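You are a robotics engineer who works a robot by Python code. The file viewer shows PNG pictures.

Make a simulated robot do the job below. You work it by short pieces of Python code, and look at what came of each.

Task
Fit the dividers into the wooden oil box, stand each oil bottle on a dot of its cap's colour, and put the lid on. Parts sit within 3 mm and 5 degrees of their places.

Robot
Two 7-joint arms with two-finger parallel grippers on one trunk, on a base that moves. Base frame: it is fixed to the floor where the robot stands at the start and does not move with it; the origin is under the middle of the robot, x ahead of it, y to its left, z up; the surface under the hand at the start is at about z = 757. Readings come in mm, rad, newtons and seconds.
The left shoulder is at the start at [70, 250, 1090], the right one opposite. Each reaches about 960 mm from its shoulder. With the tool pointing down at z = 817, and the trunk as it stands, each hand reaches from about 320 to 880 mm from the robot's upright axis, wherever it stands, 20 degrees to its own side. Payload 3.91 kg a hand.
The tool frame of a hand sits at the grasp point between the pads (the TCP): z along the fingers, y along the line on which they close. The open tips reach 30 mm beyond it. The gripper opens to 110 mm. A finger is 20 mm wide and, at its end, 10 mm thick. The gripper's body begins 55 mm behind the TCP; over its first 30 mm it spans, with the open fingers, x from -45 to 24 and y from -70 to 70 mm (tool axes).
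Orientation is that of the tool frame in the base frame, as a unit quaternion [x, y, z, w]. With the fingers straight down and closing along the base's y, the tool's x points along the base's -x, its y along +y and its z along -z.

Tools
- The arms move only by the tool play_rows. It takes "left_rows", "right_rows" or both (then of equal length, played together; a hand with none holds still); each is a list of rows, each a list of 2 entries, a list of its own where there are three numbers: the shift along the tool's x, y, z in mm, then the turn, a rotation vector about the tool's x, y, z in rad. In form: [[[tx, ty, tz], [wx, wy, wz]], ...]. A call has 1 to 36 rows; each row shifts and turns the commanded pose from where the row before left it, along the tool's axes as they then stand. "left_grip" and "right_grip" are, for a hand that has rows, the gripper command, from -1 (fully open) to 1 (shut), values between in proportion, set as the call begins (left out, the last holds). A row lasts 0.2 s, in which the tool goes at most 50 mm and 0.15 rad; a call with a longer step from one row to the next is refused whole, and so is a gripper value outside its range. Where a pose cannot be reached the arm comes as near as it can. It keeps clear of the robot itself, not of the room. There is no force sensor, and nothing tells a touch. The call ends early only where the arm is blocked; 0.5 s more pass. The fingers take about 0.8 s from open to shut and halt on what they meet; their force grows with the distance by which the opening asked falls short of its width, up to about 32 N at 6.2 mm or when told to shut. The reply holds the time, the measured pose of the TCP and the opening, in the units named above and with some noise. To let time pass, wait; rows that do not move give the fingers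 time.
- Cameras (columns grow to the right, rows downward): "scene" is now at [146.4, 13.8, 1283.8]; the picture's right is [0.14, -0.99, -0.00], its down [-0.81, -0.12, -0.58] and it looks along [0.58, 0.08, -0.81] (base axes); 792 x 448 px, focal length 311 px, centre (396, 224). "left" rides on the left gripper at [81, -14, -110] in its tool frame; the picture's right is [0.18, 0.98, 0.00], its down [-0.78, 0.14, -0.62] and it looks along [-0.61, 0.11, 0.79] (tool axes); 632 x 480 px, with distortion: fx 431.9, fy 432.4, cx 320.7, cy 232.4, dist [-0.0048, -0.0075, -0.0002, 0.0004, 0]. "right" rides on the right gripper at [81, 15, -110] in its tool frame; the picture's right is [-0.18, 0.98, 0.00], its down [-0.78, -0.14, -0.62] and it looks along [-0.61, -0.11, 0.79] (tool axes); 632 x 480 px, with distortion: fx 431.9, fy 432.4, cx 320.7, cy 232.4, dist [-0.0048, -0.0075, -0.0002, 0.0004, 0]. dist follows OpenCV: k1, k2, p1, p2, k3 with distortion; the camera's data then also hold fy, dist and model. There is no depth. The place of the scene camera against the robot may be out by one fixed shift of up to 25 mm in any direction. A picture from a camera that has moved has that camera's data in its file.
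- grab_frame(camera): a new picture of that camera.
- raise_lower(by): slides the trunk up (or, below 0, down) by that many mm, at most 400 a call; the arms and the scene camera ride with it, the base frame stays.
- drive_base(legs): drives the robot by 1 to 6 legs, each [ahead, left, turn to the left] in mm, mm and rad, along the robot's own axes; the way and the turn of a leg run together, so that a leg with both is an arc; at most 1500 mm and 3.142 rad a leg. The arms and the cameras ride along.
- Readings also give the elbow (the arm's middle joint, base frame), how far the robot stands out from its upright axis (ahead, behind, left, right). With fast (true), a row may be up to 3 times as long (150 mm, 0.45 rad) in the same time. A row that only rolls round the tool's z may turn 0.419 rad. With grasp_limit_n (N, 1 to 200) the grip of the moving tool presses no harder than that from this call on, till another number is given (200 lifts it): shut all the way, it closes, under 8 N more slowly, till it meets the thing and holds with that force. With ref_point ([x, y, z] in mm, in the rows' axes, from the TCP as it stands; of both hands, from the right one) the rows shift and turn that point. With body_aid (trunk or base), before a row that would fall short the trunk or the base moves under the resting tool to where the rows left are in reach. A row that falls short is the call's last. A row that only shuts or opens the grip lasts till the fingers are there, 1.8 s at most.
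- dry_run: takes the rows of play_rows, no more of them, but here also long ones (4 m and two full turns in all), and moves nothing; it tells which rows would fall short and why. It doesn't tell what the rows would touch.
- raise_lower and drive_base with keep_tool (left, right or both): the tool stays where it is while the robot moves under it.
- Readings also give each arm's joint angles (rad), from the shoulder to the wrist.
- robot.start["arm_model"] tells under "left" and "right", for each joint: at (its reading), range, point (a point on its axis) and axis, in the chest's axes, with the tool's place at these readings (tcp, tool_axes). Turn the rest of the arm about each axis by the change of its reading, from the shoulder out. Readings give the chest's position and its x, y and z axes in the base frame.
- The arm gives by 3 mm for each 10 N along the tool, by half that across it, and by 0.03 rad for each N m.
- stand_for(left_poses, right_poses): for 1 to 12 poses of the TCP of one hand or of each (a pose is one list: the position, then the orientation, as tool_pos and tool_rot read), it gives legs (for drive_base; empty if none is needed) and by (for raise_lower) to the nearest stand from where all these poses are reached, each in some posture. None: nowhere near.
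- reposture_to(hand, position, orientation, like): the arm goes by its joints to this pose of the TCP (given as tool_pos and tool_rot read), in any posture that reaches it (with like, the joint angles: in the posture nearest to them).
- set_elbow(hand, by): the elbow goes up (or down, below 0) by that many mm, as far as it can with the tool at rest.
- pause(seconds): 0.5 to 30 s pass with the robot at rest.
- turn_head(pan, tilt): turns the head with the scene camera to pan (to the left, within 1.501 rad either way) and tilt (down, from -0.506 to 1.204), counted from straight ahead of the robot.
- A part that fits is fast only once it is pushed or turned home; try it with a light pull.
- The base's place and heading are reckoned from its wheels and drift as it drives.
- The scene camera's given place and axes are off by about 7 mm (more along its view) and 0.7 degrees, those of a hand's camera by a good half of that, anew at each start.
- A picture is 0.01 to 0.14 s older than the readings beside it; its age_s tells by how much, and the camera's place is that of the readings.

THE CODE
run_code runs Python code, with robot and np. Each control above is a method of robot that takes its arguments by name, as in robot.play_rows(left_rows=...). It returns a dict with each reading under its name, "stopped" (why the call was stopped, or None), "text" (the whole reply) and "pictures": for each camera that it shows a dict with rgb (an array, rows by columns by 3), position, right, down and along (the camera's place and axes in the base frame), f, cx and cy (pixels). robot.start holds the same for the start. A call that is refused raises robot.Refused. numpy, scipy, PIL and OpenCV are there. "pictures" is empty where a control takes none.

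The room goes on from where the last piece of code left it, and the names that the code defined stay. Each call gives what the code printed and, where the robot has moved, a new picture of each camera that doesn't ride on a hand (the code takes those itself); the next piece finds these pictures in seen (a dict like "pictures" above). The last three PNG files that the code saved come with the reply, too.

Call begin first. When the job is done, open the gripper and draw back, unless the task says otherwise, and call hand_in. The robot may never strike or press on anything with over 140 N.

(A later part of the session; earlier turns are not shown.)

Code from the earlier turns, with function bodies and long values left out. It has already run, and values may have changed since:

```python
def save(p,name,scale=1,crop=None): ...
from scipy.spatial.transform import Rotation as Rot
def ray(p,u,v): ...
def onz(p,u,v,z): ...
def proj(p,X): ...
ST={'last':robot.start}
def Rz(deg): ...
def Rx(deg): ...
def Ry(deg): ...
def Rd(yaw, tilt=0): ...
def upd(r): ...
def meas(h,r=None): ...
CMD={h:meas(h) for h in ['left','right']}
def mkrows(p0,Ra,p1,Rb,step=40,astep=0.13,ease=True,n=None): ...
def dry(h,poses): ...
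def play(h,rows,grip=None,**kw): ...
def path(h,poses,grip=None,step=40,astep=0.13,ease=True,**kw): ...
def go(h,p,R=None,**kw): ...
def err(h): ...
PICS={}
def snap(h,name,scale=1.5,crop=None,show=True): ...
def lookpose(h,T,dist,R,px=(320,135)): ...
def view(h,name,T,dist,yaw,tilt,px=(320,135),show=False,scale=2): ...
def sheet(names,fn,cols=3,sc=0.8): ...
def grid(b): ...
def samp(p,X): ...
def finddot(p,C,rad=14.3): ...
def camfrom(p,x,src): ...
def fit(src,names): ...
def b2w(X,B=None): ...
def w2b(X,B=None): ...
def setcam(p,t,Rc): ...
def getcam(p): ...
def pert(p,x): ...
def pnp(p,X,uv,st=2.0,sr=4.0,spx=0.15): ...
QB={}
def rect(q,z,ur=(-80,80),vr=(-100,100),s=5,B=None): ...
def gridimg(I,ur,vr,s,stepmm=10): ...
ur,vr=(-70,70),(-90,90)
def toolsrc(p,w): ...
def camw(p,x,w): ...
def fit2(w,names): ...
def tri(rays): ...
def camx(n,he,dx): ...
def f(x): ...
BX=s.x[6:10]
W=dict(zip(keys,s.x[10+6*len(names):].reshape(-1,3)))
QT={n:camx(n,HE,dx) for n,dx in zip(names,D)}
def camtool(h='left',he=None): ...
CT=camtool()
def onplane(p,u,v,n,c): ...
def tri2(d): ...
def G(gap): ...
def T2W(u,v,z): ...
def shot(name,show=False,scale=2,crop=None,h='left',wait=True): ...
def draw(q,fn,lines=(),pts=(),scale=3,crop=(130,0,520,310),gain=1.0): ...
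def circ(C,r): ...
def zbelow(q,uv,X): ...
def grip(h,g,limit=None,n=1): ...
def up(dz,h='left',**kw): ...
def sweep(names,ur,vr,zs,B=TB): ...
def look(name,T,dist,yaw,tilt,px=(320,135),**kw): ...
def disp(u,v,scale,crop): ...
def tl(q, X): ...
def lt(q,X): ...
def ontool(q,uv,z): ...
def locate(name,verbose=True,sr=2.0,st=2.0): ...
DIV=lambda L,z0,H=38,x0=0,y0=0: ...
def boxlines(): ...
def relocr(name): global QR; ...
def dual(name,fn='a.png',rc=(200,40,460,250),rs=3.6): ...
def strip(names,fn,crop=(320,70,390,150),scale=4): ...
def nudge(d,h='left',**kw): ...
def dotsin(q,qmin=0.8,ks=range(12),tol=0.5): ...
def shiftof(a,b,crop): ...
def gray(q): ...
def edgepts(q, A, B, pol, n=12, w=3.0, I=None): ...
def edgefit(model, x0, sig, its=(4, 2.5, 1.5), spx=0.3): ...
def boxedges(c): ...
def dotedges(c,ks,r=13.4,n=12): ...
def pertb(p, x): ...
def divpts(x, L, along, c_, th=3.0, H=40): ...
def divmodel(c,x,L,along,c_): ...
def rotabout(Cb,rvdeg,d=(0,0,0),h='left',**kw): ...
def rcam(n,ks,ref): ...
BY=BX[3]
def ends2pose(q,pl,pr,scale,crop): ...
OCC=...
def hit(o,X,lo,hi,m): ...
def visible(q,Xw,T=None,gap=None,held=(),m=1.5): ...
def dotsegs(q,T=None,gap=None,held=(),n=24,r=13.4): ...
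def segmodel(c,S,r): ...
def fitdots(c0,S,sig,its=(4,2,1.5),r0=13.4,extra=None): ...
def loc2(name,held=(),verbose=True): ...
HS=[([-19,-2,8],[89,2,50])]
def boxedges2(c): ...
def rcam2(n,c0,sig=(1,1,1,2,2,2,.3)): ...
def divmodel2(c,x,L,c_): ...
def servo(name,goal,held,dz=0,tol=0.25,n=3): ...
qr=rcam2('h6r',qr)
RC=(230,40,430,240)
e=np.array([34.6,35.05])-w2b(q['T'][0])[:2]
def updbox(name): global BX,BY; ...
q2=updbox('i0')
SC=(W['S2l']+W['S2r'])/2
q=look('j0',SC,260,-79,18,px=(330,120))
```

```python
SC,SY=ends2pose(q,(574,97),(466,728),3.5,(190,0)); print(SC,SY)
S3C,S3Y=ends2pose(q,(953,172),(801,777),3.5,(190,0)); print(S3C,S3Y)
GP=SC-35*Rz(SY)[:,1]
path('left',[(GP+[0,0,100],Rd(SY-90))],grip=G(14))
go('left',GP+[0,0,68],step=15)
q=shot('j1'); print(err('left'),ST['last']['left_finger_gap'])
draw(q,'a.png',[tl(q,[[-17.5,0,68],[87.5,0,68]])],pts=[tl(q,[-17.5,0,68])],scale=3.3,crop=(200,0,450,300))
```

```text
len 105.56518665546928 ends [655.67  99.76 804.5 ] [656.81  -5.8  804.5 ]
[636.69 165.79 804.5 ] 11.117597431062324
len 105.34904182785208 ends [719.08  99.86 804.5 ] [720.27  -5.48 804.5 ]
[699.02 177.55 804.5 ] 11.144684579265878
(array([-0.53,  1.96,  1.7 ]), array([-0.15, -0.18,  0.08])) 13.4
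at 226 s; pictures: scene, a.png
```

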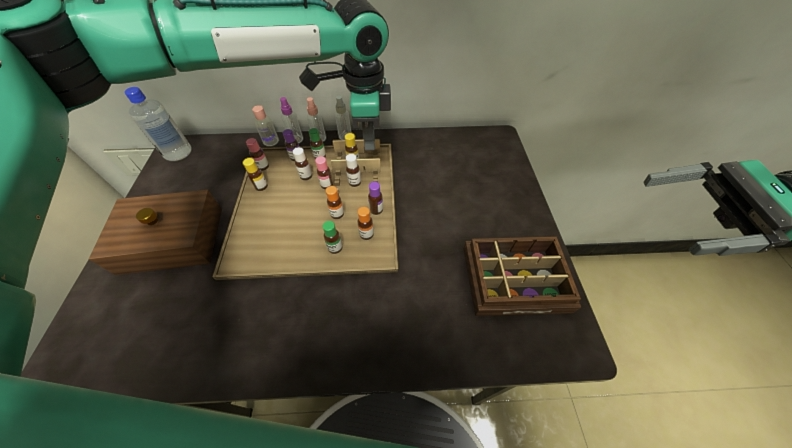

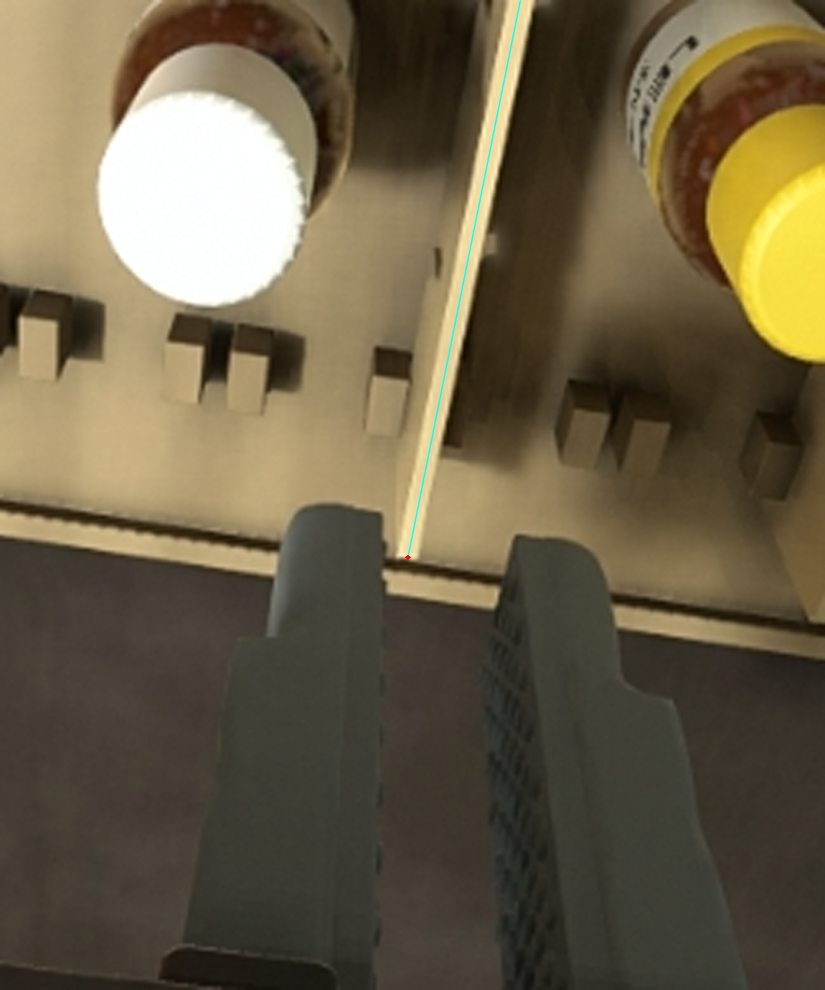

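```python
def takeshort(GP,pre):
    go('left',GP+[0,0,40],step=10)
    go('left',GP+[0,0,9],step=6)
    q=shot(pre+'2')
    print(grip('left',1,limit=7),grip('left',1,limit=200))
    up(20,step=4); q3=shot(pre+'4')
    up(100,step=20)
takeshort(GP,'j')
go('left',b2w([35,0,170]),Rd(BY),step=25,astep=0.1)
go('left',b2w([35,-0.3,96]),step=15)
q=shot('j5'); q=loc2('j5',HS); shot('j5r',h='right',wait=False)
qr=rcam2('j5r',qr,(2,2,1,2,2,12,.3))
x,per=edgefit(lambda x:divmodel2(qr,x,105.3,w2b(q['T'][0])[1]),[0,66,0,0],[3,3,3,1],its=(2.5,2,1.5)); print(x,per)
F=divpts(x,105.3,'u',w2b(q['T'][0])[1])
draw(qr,'a.png',boxlines()+[[F(52.65,0,20),F(52.65,-1.5,-20),F(-52.65,-1.5,-20),F(-52.65,0,20),F(52.65,0,20)]],scale=5,crop=(230,40,430,240),gain=1.3)
strip(['h2','h4','j2','j4','j5'],'b.png',crop=(330,0,400,70))
```

```text
2.5 1.6
j5 n 80 med 0.10 corr [-0.97  0.59 -0.18  1.25 -0.28  1.13  0.19] tcp [32.98  0.72 96.17] cmd [35.  -0.3 96. ]
rcam [ 0.52 -0.83  0.33 -1.83 -0.36 -0.93  0.31] [0.5, 0.08, -0.03, -0.02, 0.07, -0.17, 0.26, 0.03, 0.11, 0.01, 0.12]
[-2.22 65.34  0.46 -0.09] [0.11, 1.34, -0.06, -0.06, -0.06, -0.1]
at 242 s; pictures: scene, a.png, b.png
```

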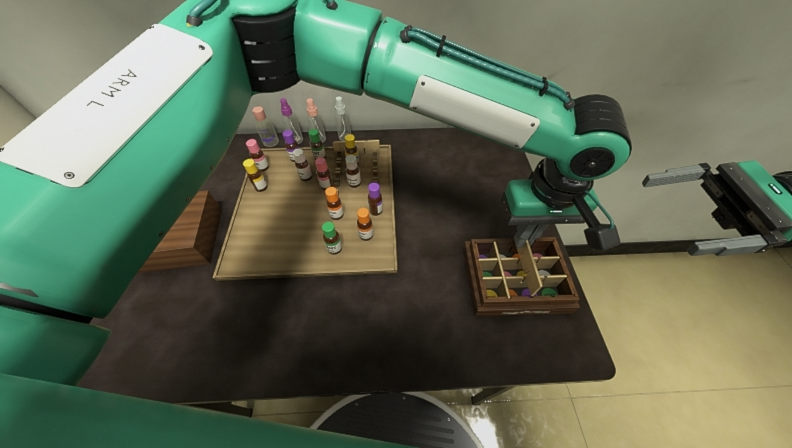

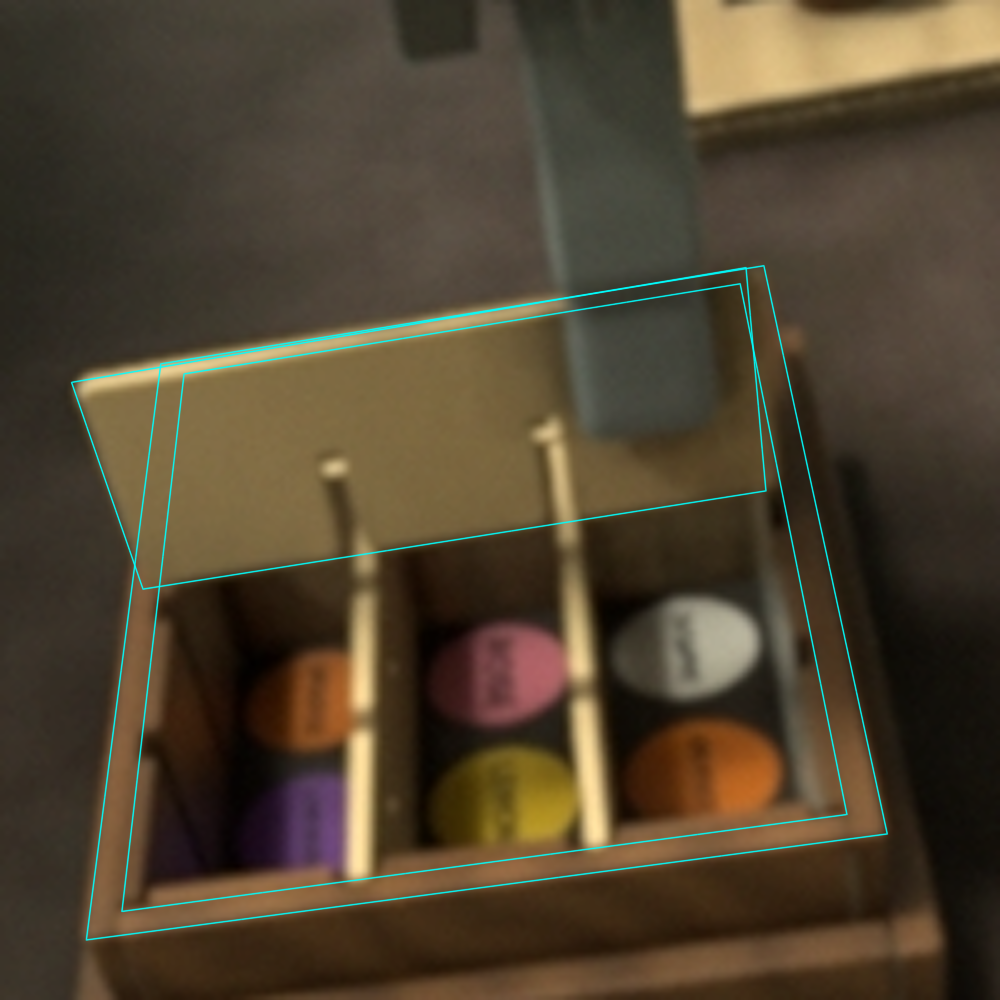

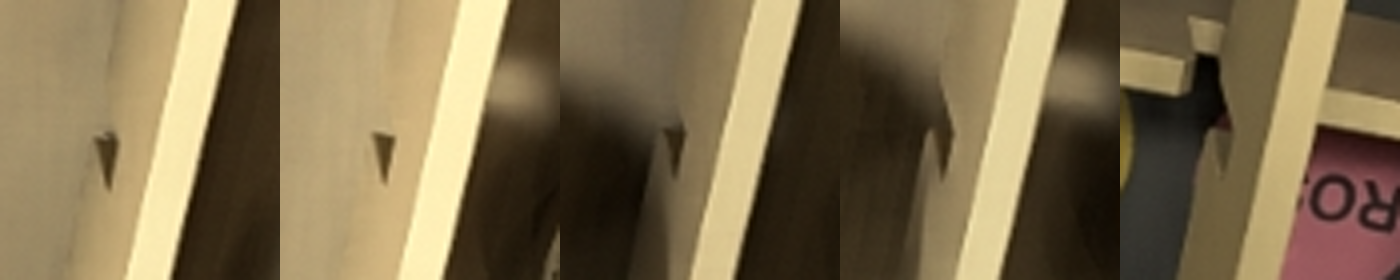

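```python
nudge([1.3,-0.9,-3.5],step=3)
q=servo('j6',(34.45,-0.2),HS)
nudge([0,0,-7],step=1.5)
dual('j7',rc=RC,rs=4.2); q=loc2('j7',HS); strip(['j4','j5','j6','j7'],'b.png',crop=(330,0,400,70))
```

```text
j6 n 80 med 0.09 corr [-0.82 -0.44 -0.43  1.15 -0.28  0.74  0.18] tcp [34.47 -0.34 92.53] cmd [36.3 -1.2 92.5]
err (array([-1.93,  1.22,  0.16]), array([ 0.13, -0.22,  0.05])) gap 1.6
j7 n 73 med 0.09 corr [-0.66 -0.46 -0.52  1.92 -0.14  0.36  0.18] tcp [34.07 -0.52 85.25] cmd [36.3 -1.2 85.5]
at 246 s; pictures: scene, a.png, b.png
```

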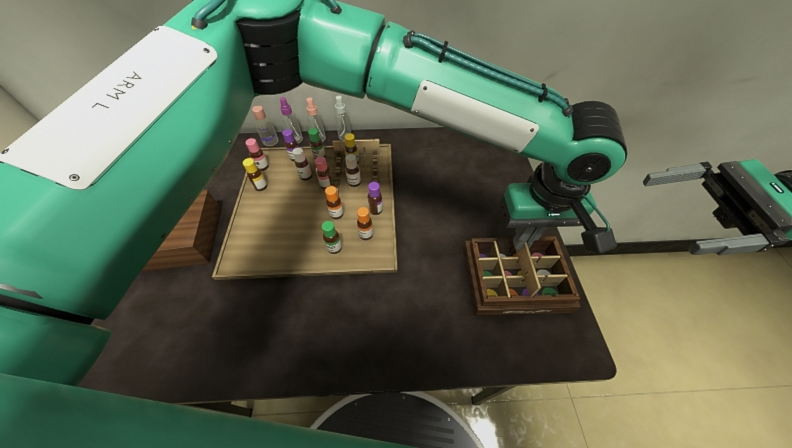

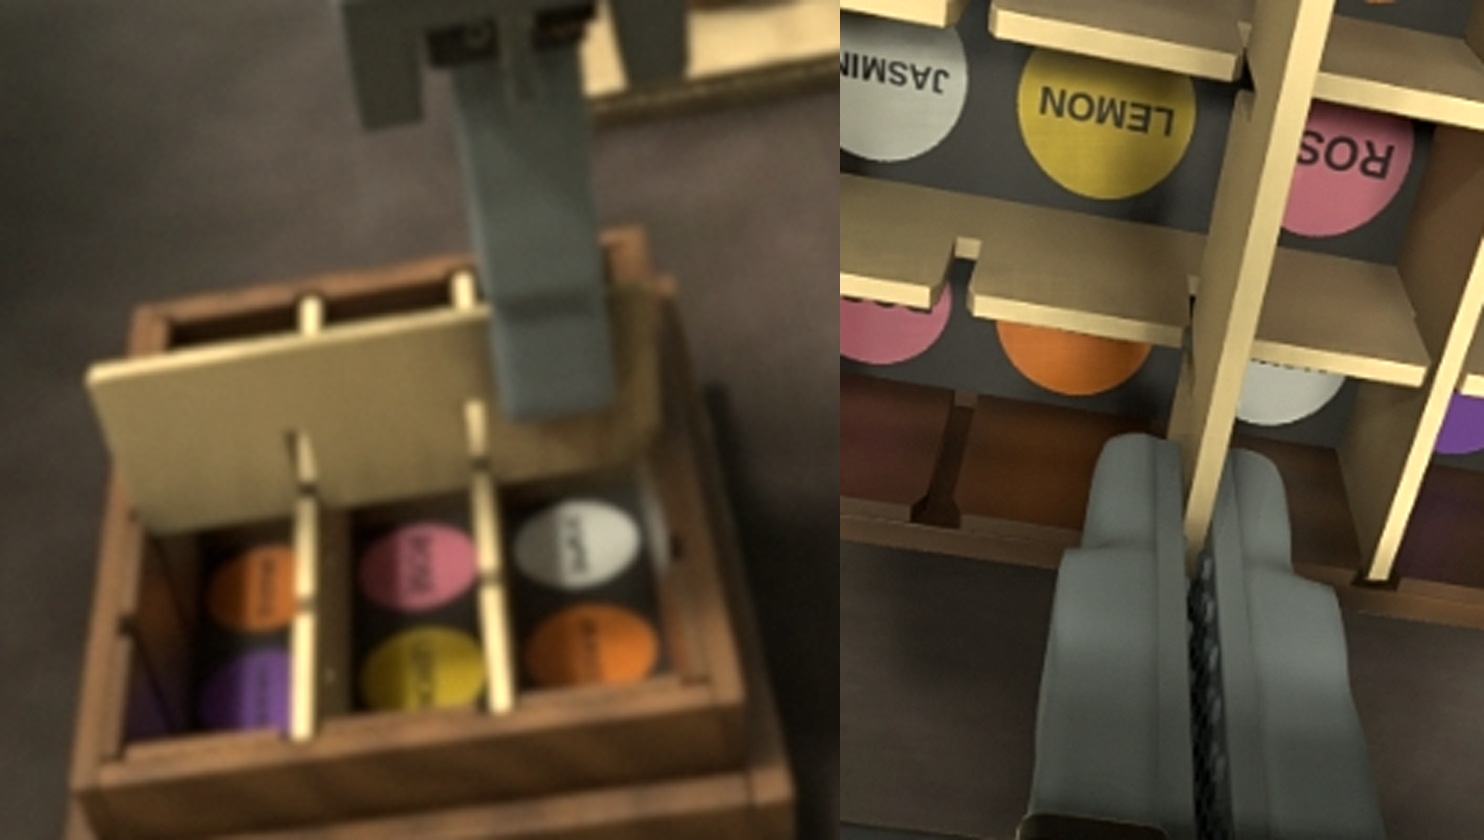

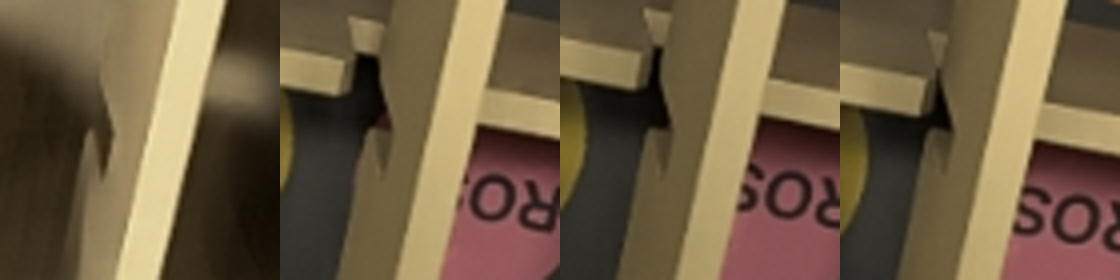

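```python
nudge([0,0.2,-13],step=2.5)
shot('j8'); q=loc2('j8',HS)
nudge([0,0,-8],step=1.5)
dual('j9',rc=RC,rs=4.2); q=loc2('j9',HS); strip(['j4','j7','j8','j9'],'b.png',crop=(330,0,400,70))
```

```text
j8 n 72 med 0.09 corr [-1.35 -0.   -0.52  1.79 -0.65  0.62  0.18] tcp [34.04 -0.47 71.96] cmd [36.3 -1.  72.5]
err (array([-1.99, -0.68,  0.56]), array([ 0.14, -0.33,  0.05])) gap 1.6
j9 n 69 med 0.10 corr [-1.63  0.19 -0.48  0.76 -0.27  0.96  0.18] tcp [33.9  -0.34 64.43] cmd [36.3 -1.  64.5]
at 251 s; pictures: scene, a.png, b.png
```

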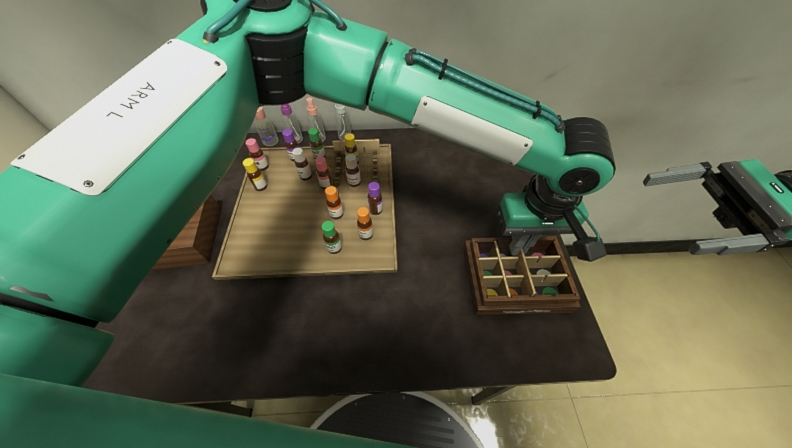

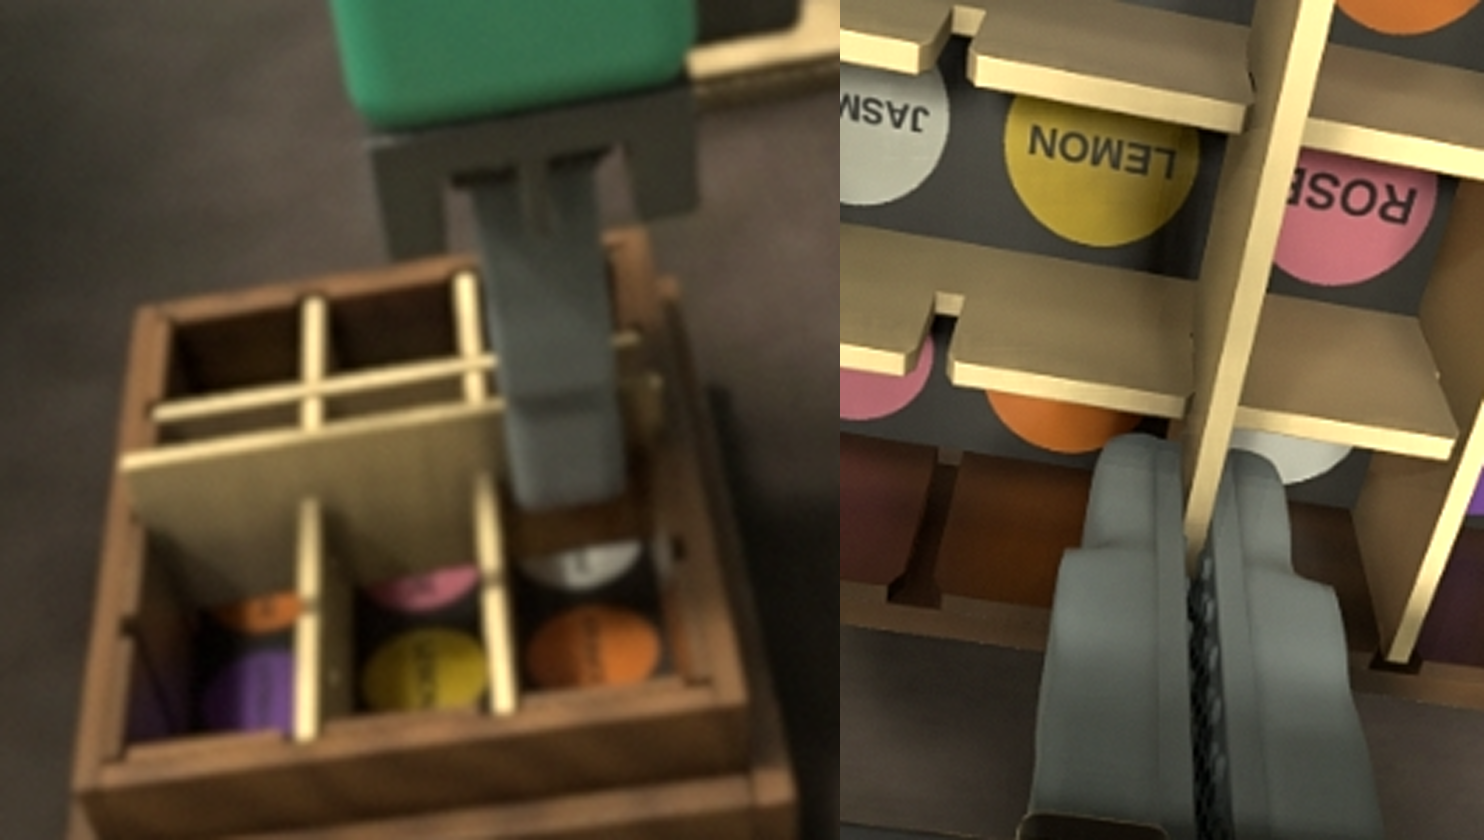

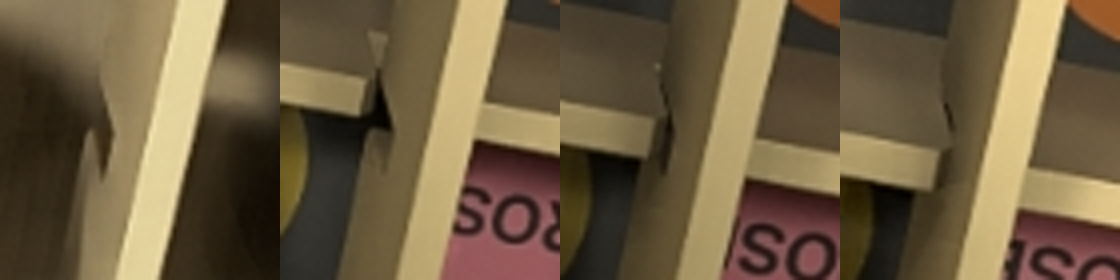

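```python
def seat(pre):
    nudge([0,0,-13],step=2.5)
    nudge([0,0,-3],step=1.5)
    shot(pre+'11'); loc2(pre+'11',HS)
    nudge([0,0,-1.5],step=1.5)
    dual(pre+'12',rc=RC,rs=4.2); q=loc2(pre+'12',HS)
    return w2b(q['T'][0])[2]
z=seat('j')
if z<50.3:
    nudge([0,0,1.5],step=3); print(grip('left',G(14)))
    up(50,step=12); up(90)
    OCC.append(([-53,-1.5,0],[53,1.5,40]))
    GP=S3C-35*Rz(S3Y)[:,1]
    print(dry('left',[(GP+[-40,0,130],Rd(S3Y-90)),(GP+[0,0,9],Rd(S3Y-90))]))
    go('left',GP+[-40,-8,130],Rd(S3Y-90))
    go('left',GP+[0,0,100],step=15)
    go('left',GP+[0,0,68],step=15)
    q=shot('l1'); print(err('left'),ST['last']['left_finger_gap'],ST['last']['left_elbow'])
    draw(q,'b.png',[tl(q,[[-17.5,0,68],[87.5,0,68]])],pts=[tl(q,[-17.5,0,68])],scale=3,crop=(200,0,632,300))
```

```text
j11 n 59 med 0.09 corr [-1.09  0.39  0.01  0.39 -0.51  1.43  0.19] tcp [34.09 -0.27 50.14] cmd [36.3 -1.  48.5]
err (array([-2.09, -0.48,  3.66]), array([0.11, 0.01, 0.05])) gap 1.6
j12 n 60 med 0.05 corr [-1.06  0.37  0.52  0.57 -0.38  1.48  0.19] tcp [34.08 -0.3  50.11] cmd [36.3 -1.  47. ]
13.9
every row is in reach
(array([-1.49, -1.01,  1.1 ]), array([-0.23, -0.1 ,  0.05])) 13.9 [437.9, 407.2, 1099.2]
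at 265 s; pictures: scene, a.png, b.png
```

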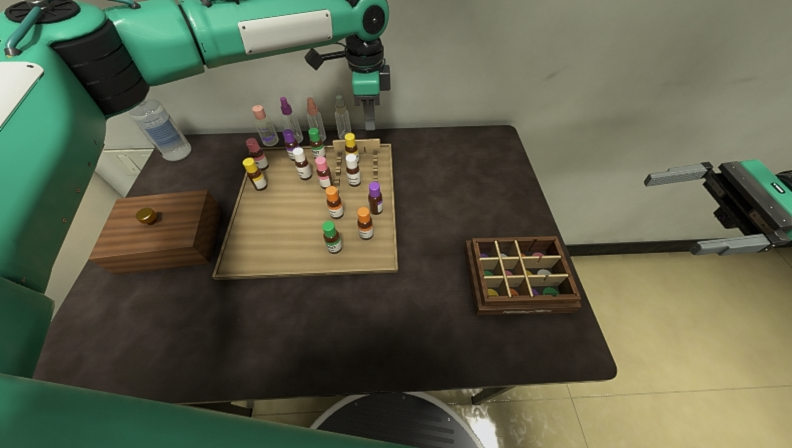

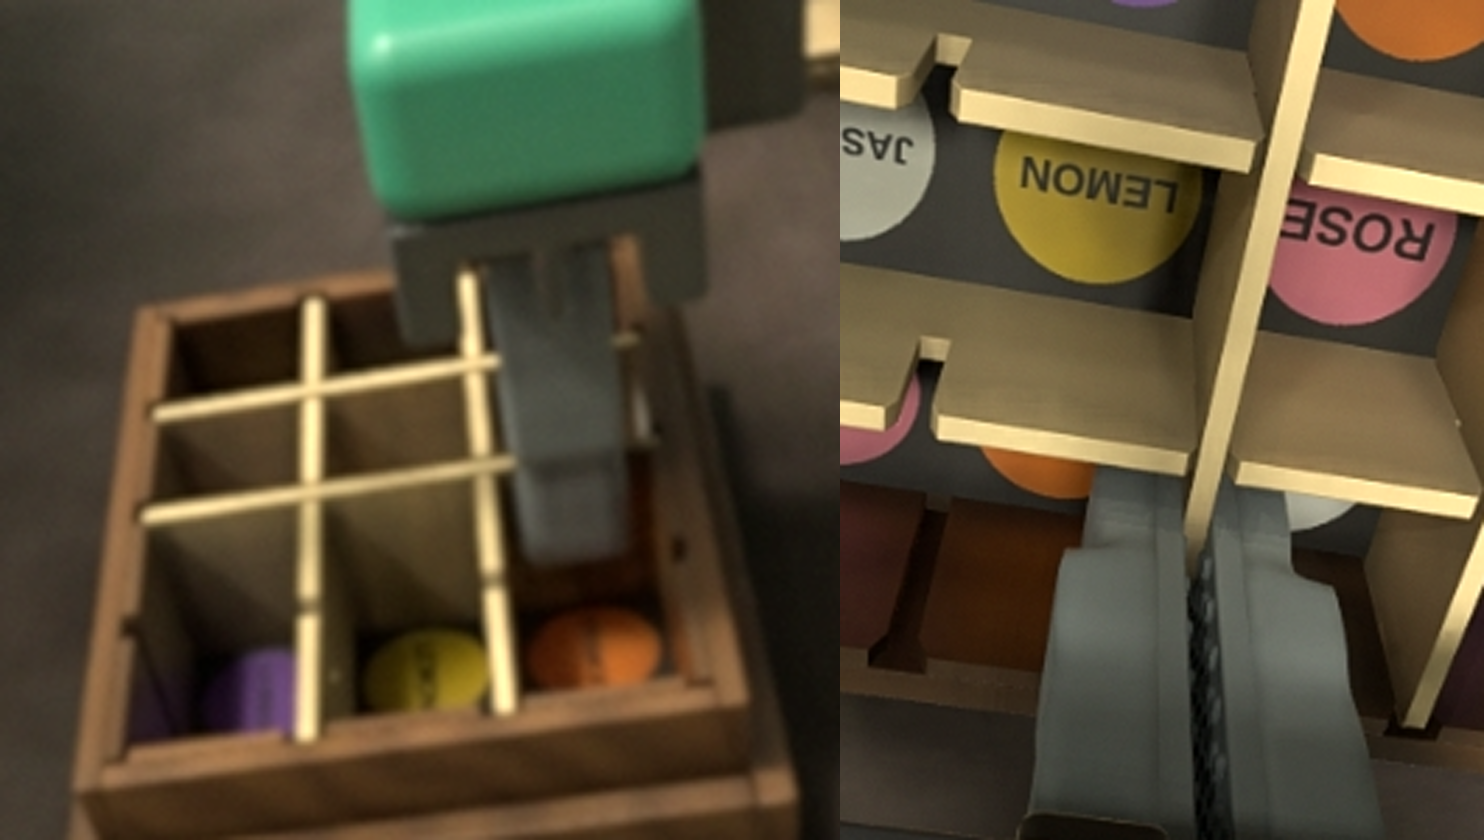

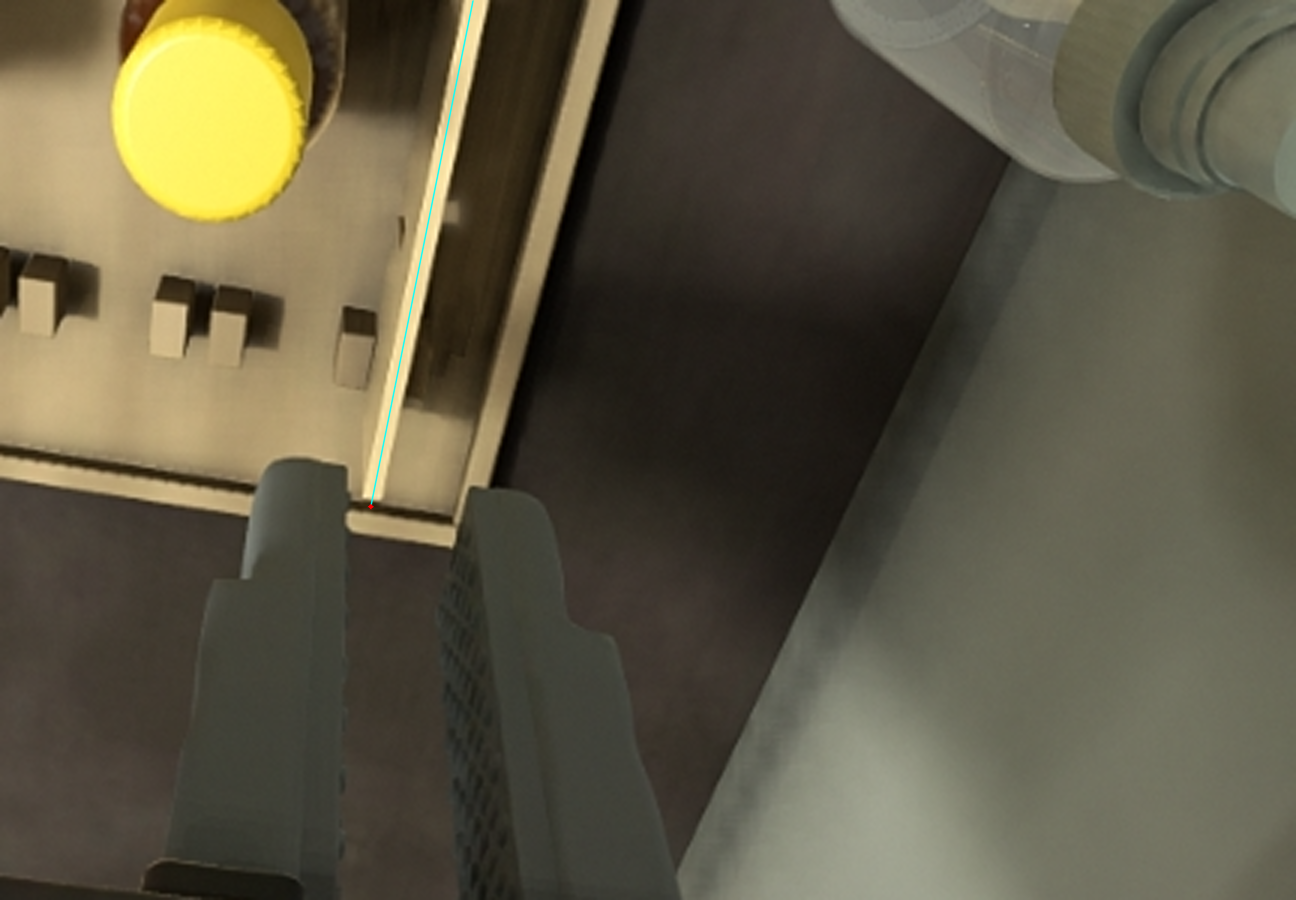

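```python
e=onplane(CT,*disp(373,500,3,(200,0)),(0,0,1),68); print(e)
GP=GP+CMD['left'][1]@np.array([e[0]+17.6,e[1],0])*0.8
takeshort(GP,'l')
go('left',CMD['left'][0]+Rz(10.5)@np.array([-50,-40,5]),step=20)
go('left',b2w([35,-35,170]),Rd(BY),step=25,astep=0.1)
go('left',b2w([36.3,-36,97]),step=15)
q=shot('l5'); q=loc2('l5',HS); shot('l5r',h='right',wait=False); print(ST['last']['left_finger_gap'])
draw(PICS['l5r'],'a.png',scale=5,crop=(230,40,430,240),gain=1.3)
strip(['h4','j4','l2','l4','l5'],'b.png',crop=(330,0,400,70))
```

```text
[-16.32   0.22  68.  ]
2.2 2.2
l5 n 61 med 0.10 corr [ 0.22  0.14  1.76  0.85 -0.73  0.63  0.21] tcp [ 37.73 -35.75 103.12] cmd [ 36.3 -36.   97. ]
2.3
at 282 s; pictures: scene, a.png, b.png
```

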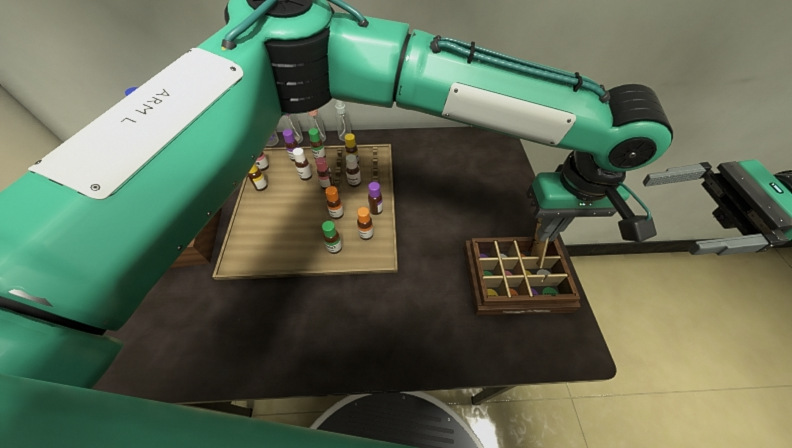

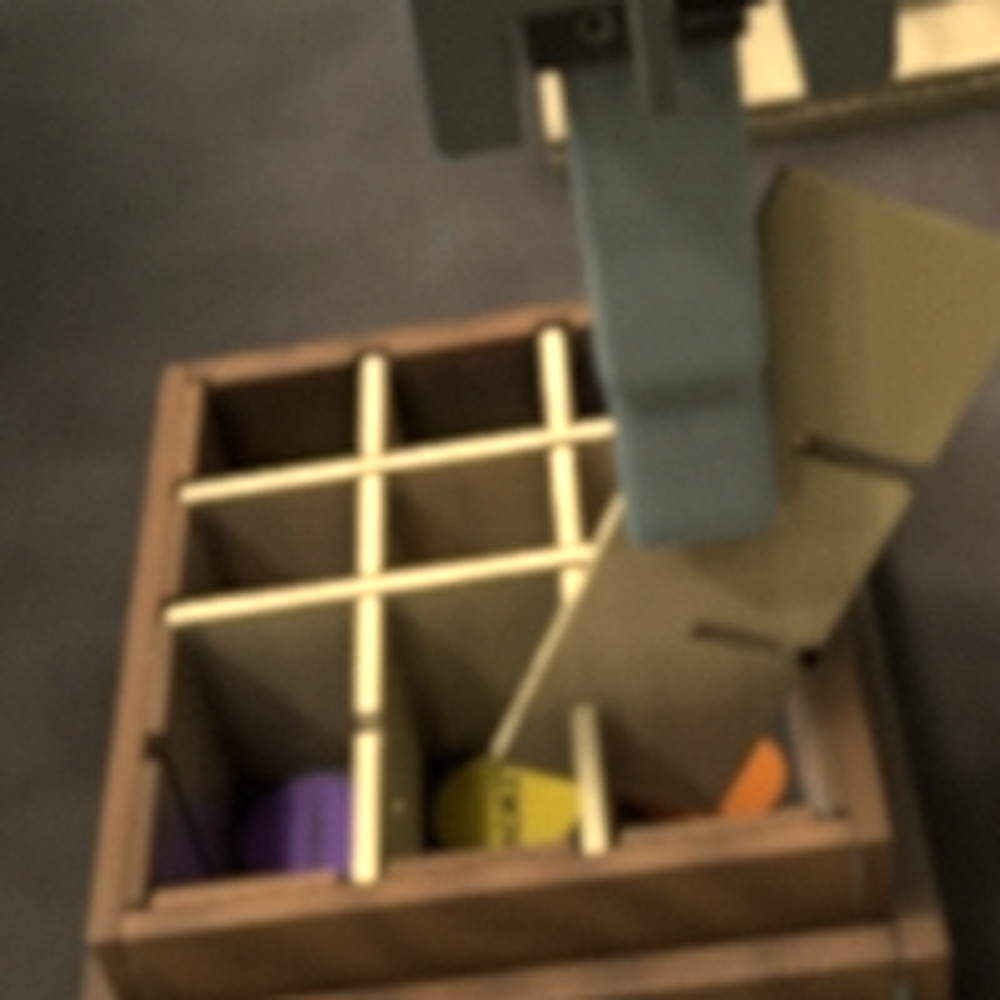

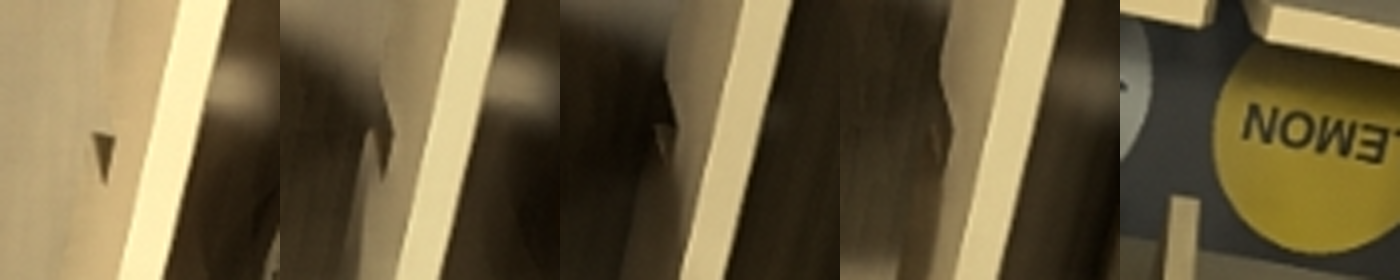

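```python
print(err('left'))
nudge([0,0,8],step=2)
shot('m0'); loc2('m0')
nudge([0,0,12],step=2)
dual('m1',rc=(230,20,470,240),rs=3.8); loc2('m1')
```

```text
(array([2.07, 0.8 , 6.26]), array([ 0.16, -0.56, -0.07]))
m0 n 73 med 0.10 corr [-1.52 -0.37 -0.18  1.01 -0.24  0.72  0.18] tcp [ 35.14 -36.1  104.99] cmd [ 36.3 -36.  105. ]
err (array([-0.23,  0.1 , -0.64]), array([ 0.24, -0.09, -0.18])) gap 2.3
m1 n 80 med 0.09 corr [-1.15  0.01 -0.34  0.63 -0.31  0.5   0.18] tcp [ 34.85 -35.85 116.44] cmd [ 36.3 -36.  117. ]
at 287 s; pictures: scene, a.png
```

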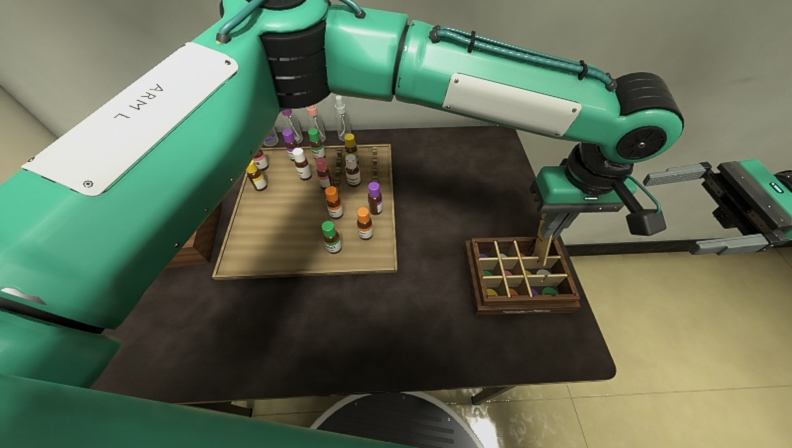

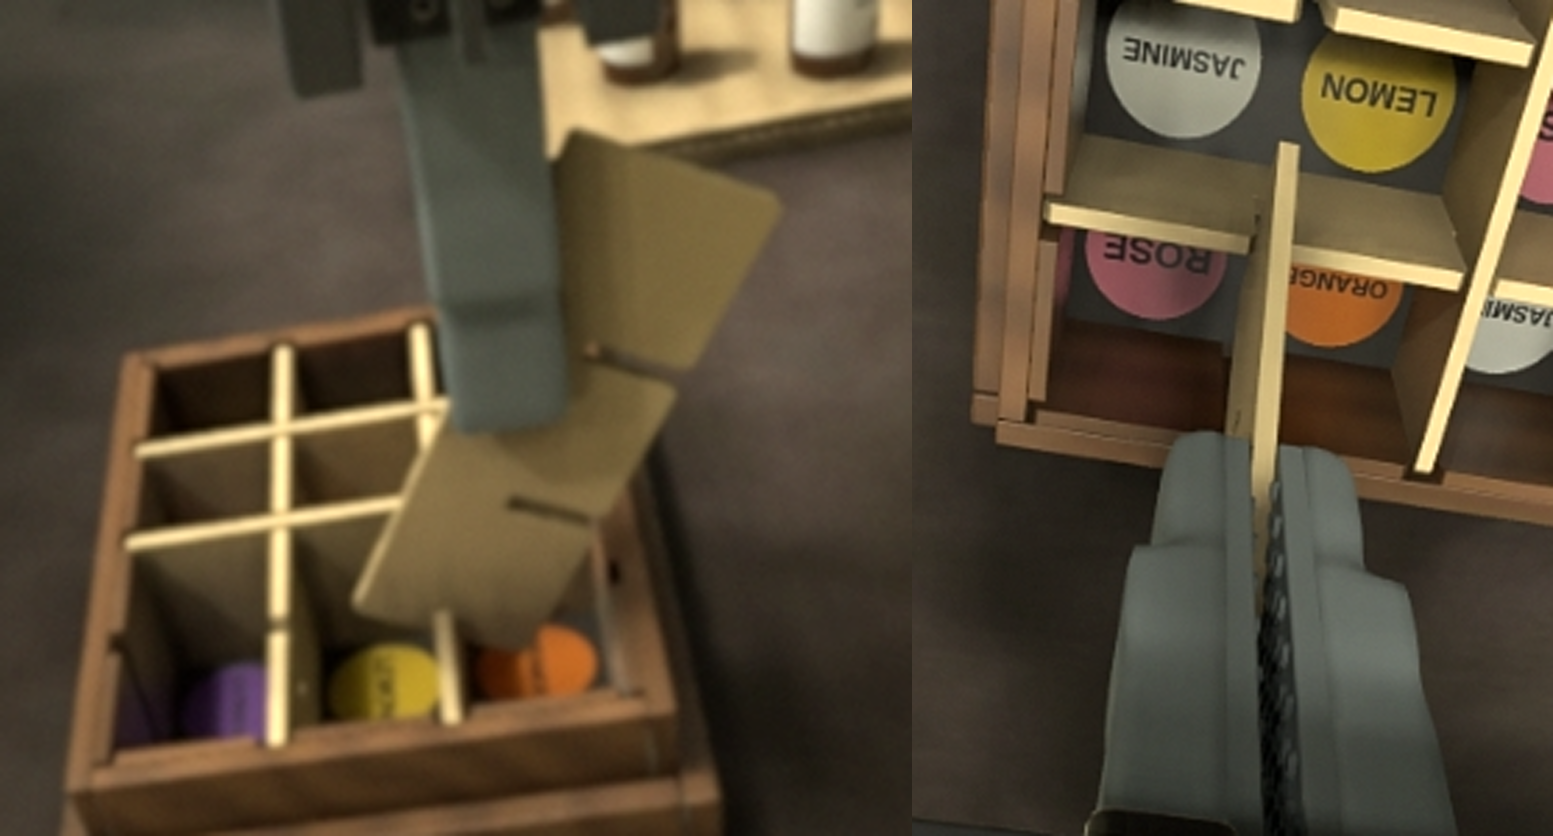

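```python
q=QB['m1']; qr2=setcam(PICS['m1r'],*getcam(qr)); vt=Rz(BY)[:,1]
Cs=np.array([lt(q,onplane(qr2,*disp(*uv,3.8,(230,20)),vt,b2w([0,-37.3,0])@vt)) for uv in [(353,607),(573,130),(782,205),(686,374),(592,523)]])
print(Cs, 'left cam front top corner ray', onplane(CT,*disp(1290-912,145,836/300,(210,0)),(0,0,1),Cs[0][2]))
d=Cs[0]-Cs[1]; print(np.linalg.norm(d),np.degrees(np.arctan2(d[2],d[0]))); d=Cs[4]-Cs[2]; print(np.degrees(np.arctan2(d[2],d[0])))
nudge([0,0,45],step=6)
shot('m2'); shot('m2r',h='right',wait=False,show=True,scale=3,crop=(200,0,500,250))
for yaw in [10,-30,-79,-125,-170,100]:
  for (u,v) in [(560,-150),(420,-100)]:
    P0=T2W(u,v,810)
    print(yaw,(u,v),dry('left',[(P0+[0,0,130],Rd(yaw)),(P0+[0,0,130],Rd(yaw,54)),(P0,Rd(yaw,54)),(P0,Rd(yaw,0))])[:140])
```

```text
[[ 35.71  -1.74  74.16]
 [-15.77  -1.36 -18.45]
 [-49.25  -1.35   0.66]
 [-32.83  -1.47  30.72]
 [-13.99  -1.6   61.57]] left cam front top corner ray [35.01  0.09 74.16]
105.95997479758539 60.93022919267704
59.93503140950949
10 (560, -150) every row is in reach
10 (420, -100) every row is in reach
-30 (560, -150) left hand would fall short: row 2, 3 (row 2: joint 3, 6 at its end (1 is at the shoulder); short by 2.0 mm and 0.087 rad; another posture of
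-30 (420, -100) every row is in reach
-79 (560, -150) every row is in reach
-79 (420, -100) every row is in reach
-125 (560, -150) every row is in reach
-125 (420, -100) every row is in reach
-170 (560, -150) every row is in reach
-170 (420, -100) every row is in reach
100 (560, -150) every row is in reach
100 (420, -100) left hand would fall short: row 4 (row 4: joint 3, 5 at its end (1 is at the shoulder); short by 1.0 mm and 0.663 rad; another posture of th
at 289 s; pictures: scene, m2r.png
```

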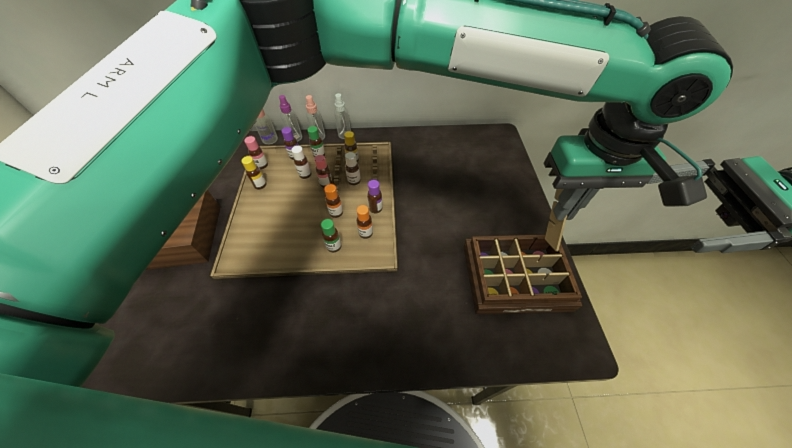

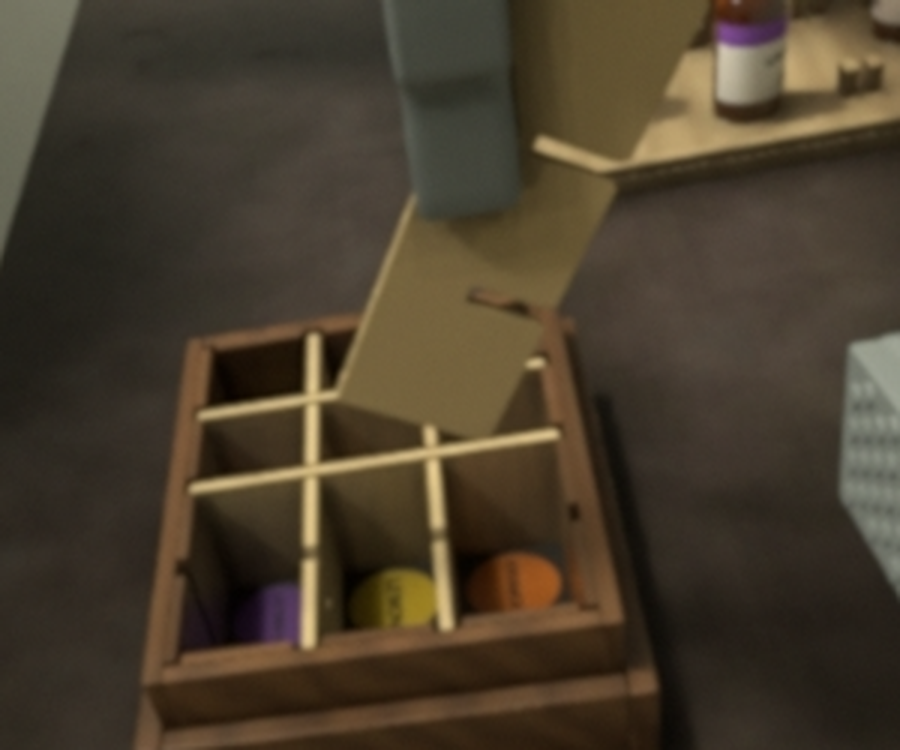

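```python
P0=T2W(530,-135,757+44.7); TY=10.5
print(dry('left',[(P0+[0,0,130],Rd(TY)),(P0+[0,0,130],Rd(TY,60.5)),(P0,Rd(TY,60.5))]))
go('left',P0+[0,0,135],Rd(TY),step=15)
shot('m3')
go('left',P0+[0,0,90],Rd(TY,60.5),step=15,astep=0.08)
shot('m4'); print(ST['last']['left_elbow'],ST['last']['left_joint angles'],err('left'))
shot('m4r',h='right',wait=False,show=True,scale=2)
strip(['m2','m3','m4'],'b.png',crop=(280,0,420,300),scale=2.5)
```

```text
every row is in reach
[463.4, 273.6, 1013.9] [1.379, 0.112, -1.511, 1.023, 2.363, -1.946, 1.257] (array([-0.63,  0.15,  0.4 ]), array([ 0.04,  0.05, -0.17]))
at 297 s; pictures: scene, m4r.png, b.png
```

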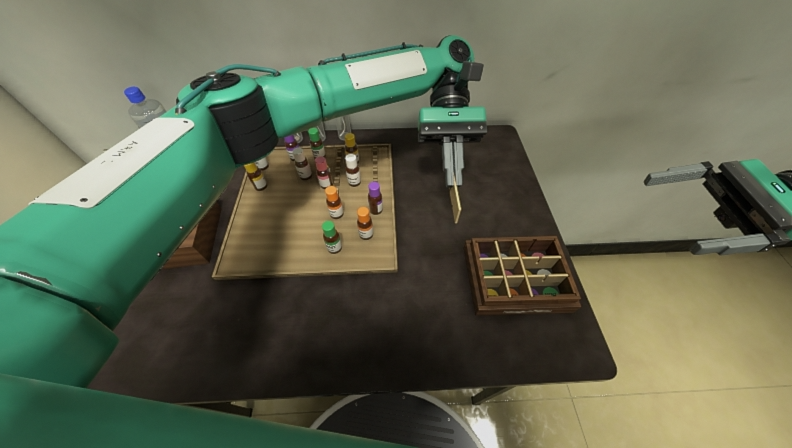

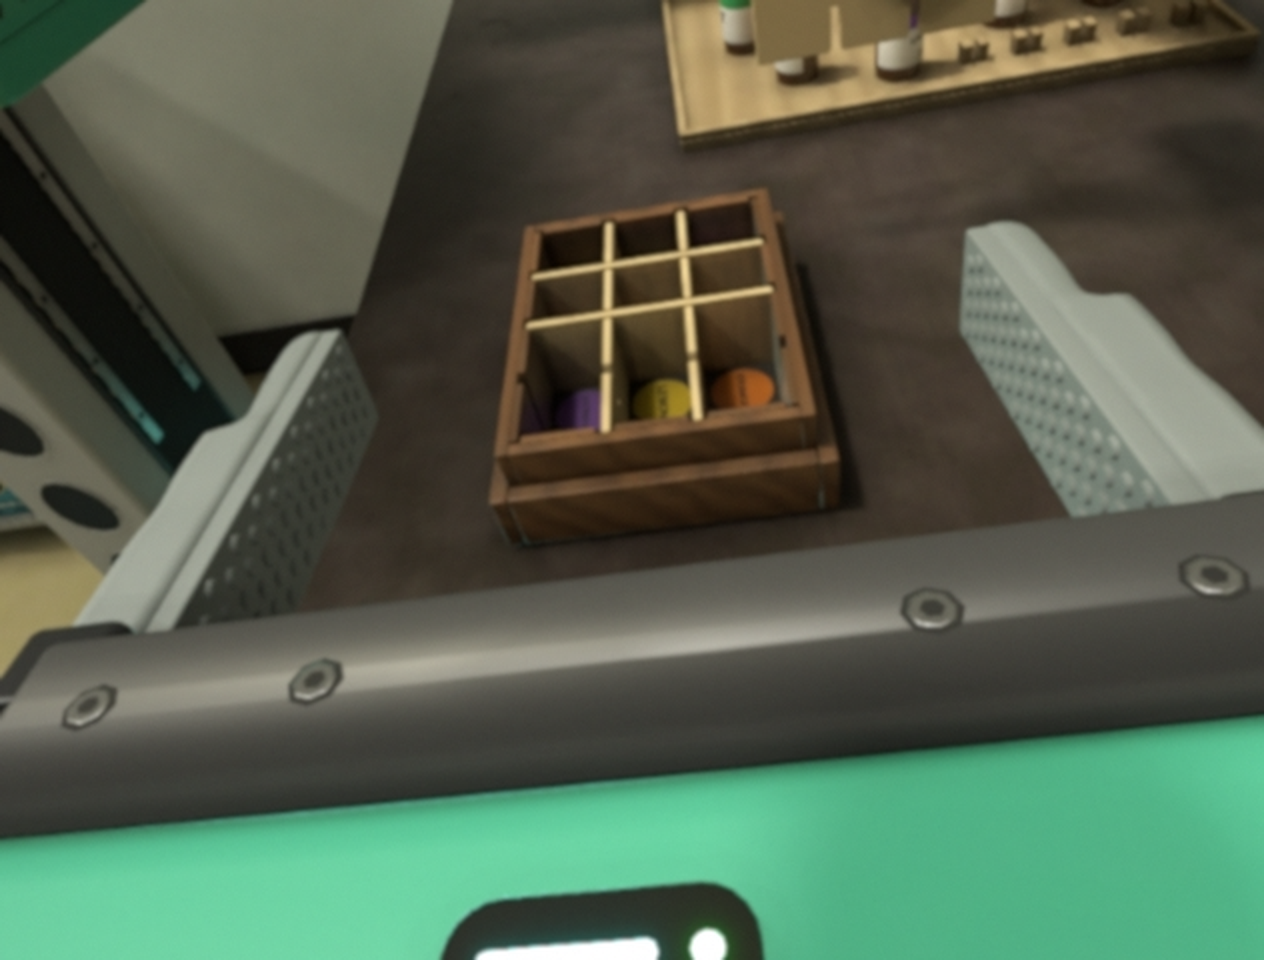

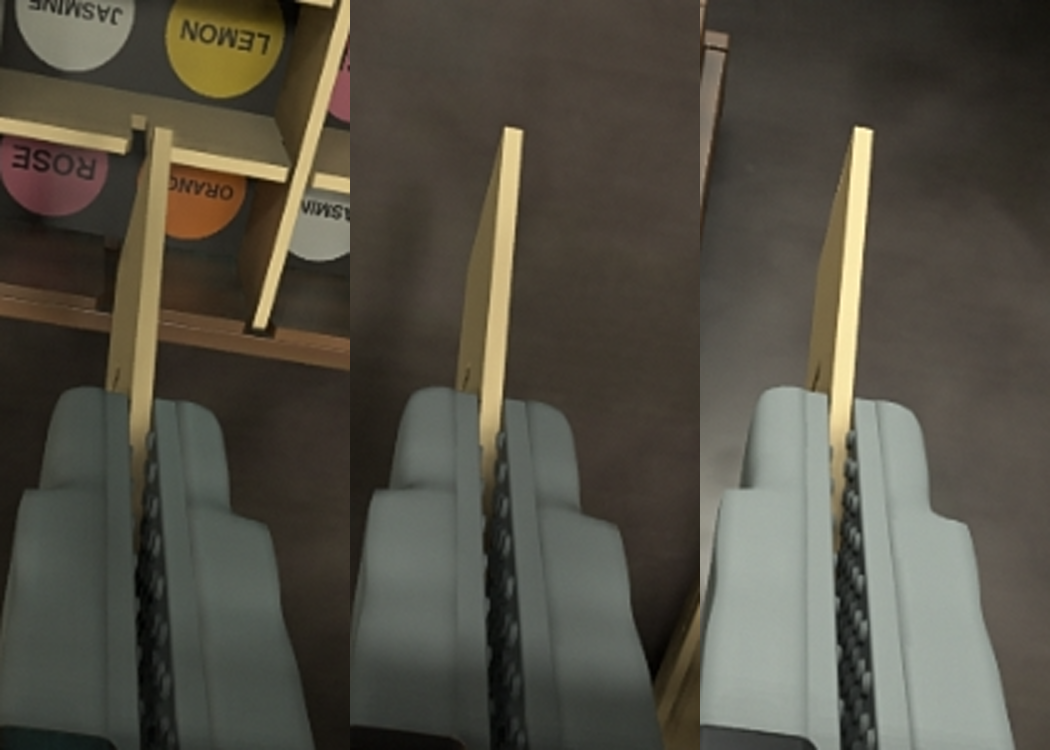

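```python
for dz in [55,25,6]:
    go('left',P0+[0,0,dz],step=8); e=ST['last']['left_elbow']; print(dz,e,ST['last']['left_joint angles'],err('left'))
    if e[2]<945: break
shot('m5'); shot('m5r',h='right',wait=False,show=True,scale=4,crop=(330,0,632,190))
```

```text
55 [462.3, 268.2, 1006.1] [1.356, 0.099, -1.555, 0.993, 2.349, -1.923, 1.203] (array([-1.03, -0.95,  1.6 ]), array([ 0.04,  0.05, -0.17]))
25 [459.1, 264.8, 987.7] [1.316, 0.082, -1.566, 0.948, 2.307, -1.918, 1.155] (array([ 0.37, -0.65, -0.1 ]), array([ 0.09, -0.  , -0.33]))
6 [454.0, 257.8, 978.1] [1.292, 0.07, -1.573, 0.915, 2.283, -1.916, 1.124] (array([-0.93,  1.35,  0.8 ]), array([ 0.1 , -0.1 , -0.33]))
at 303 s; pictures: scene, m5r.png
```

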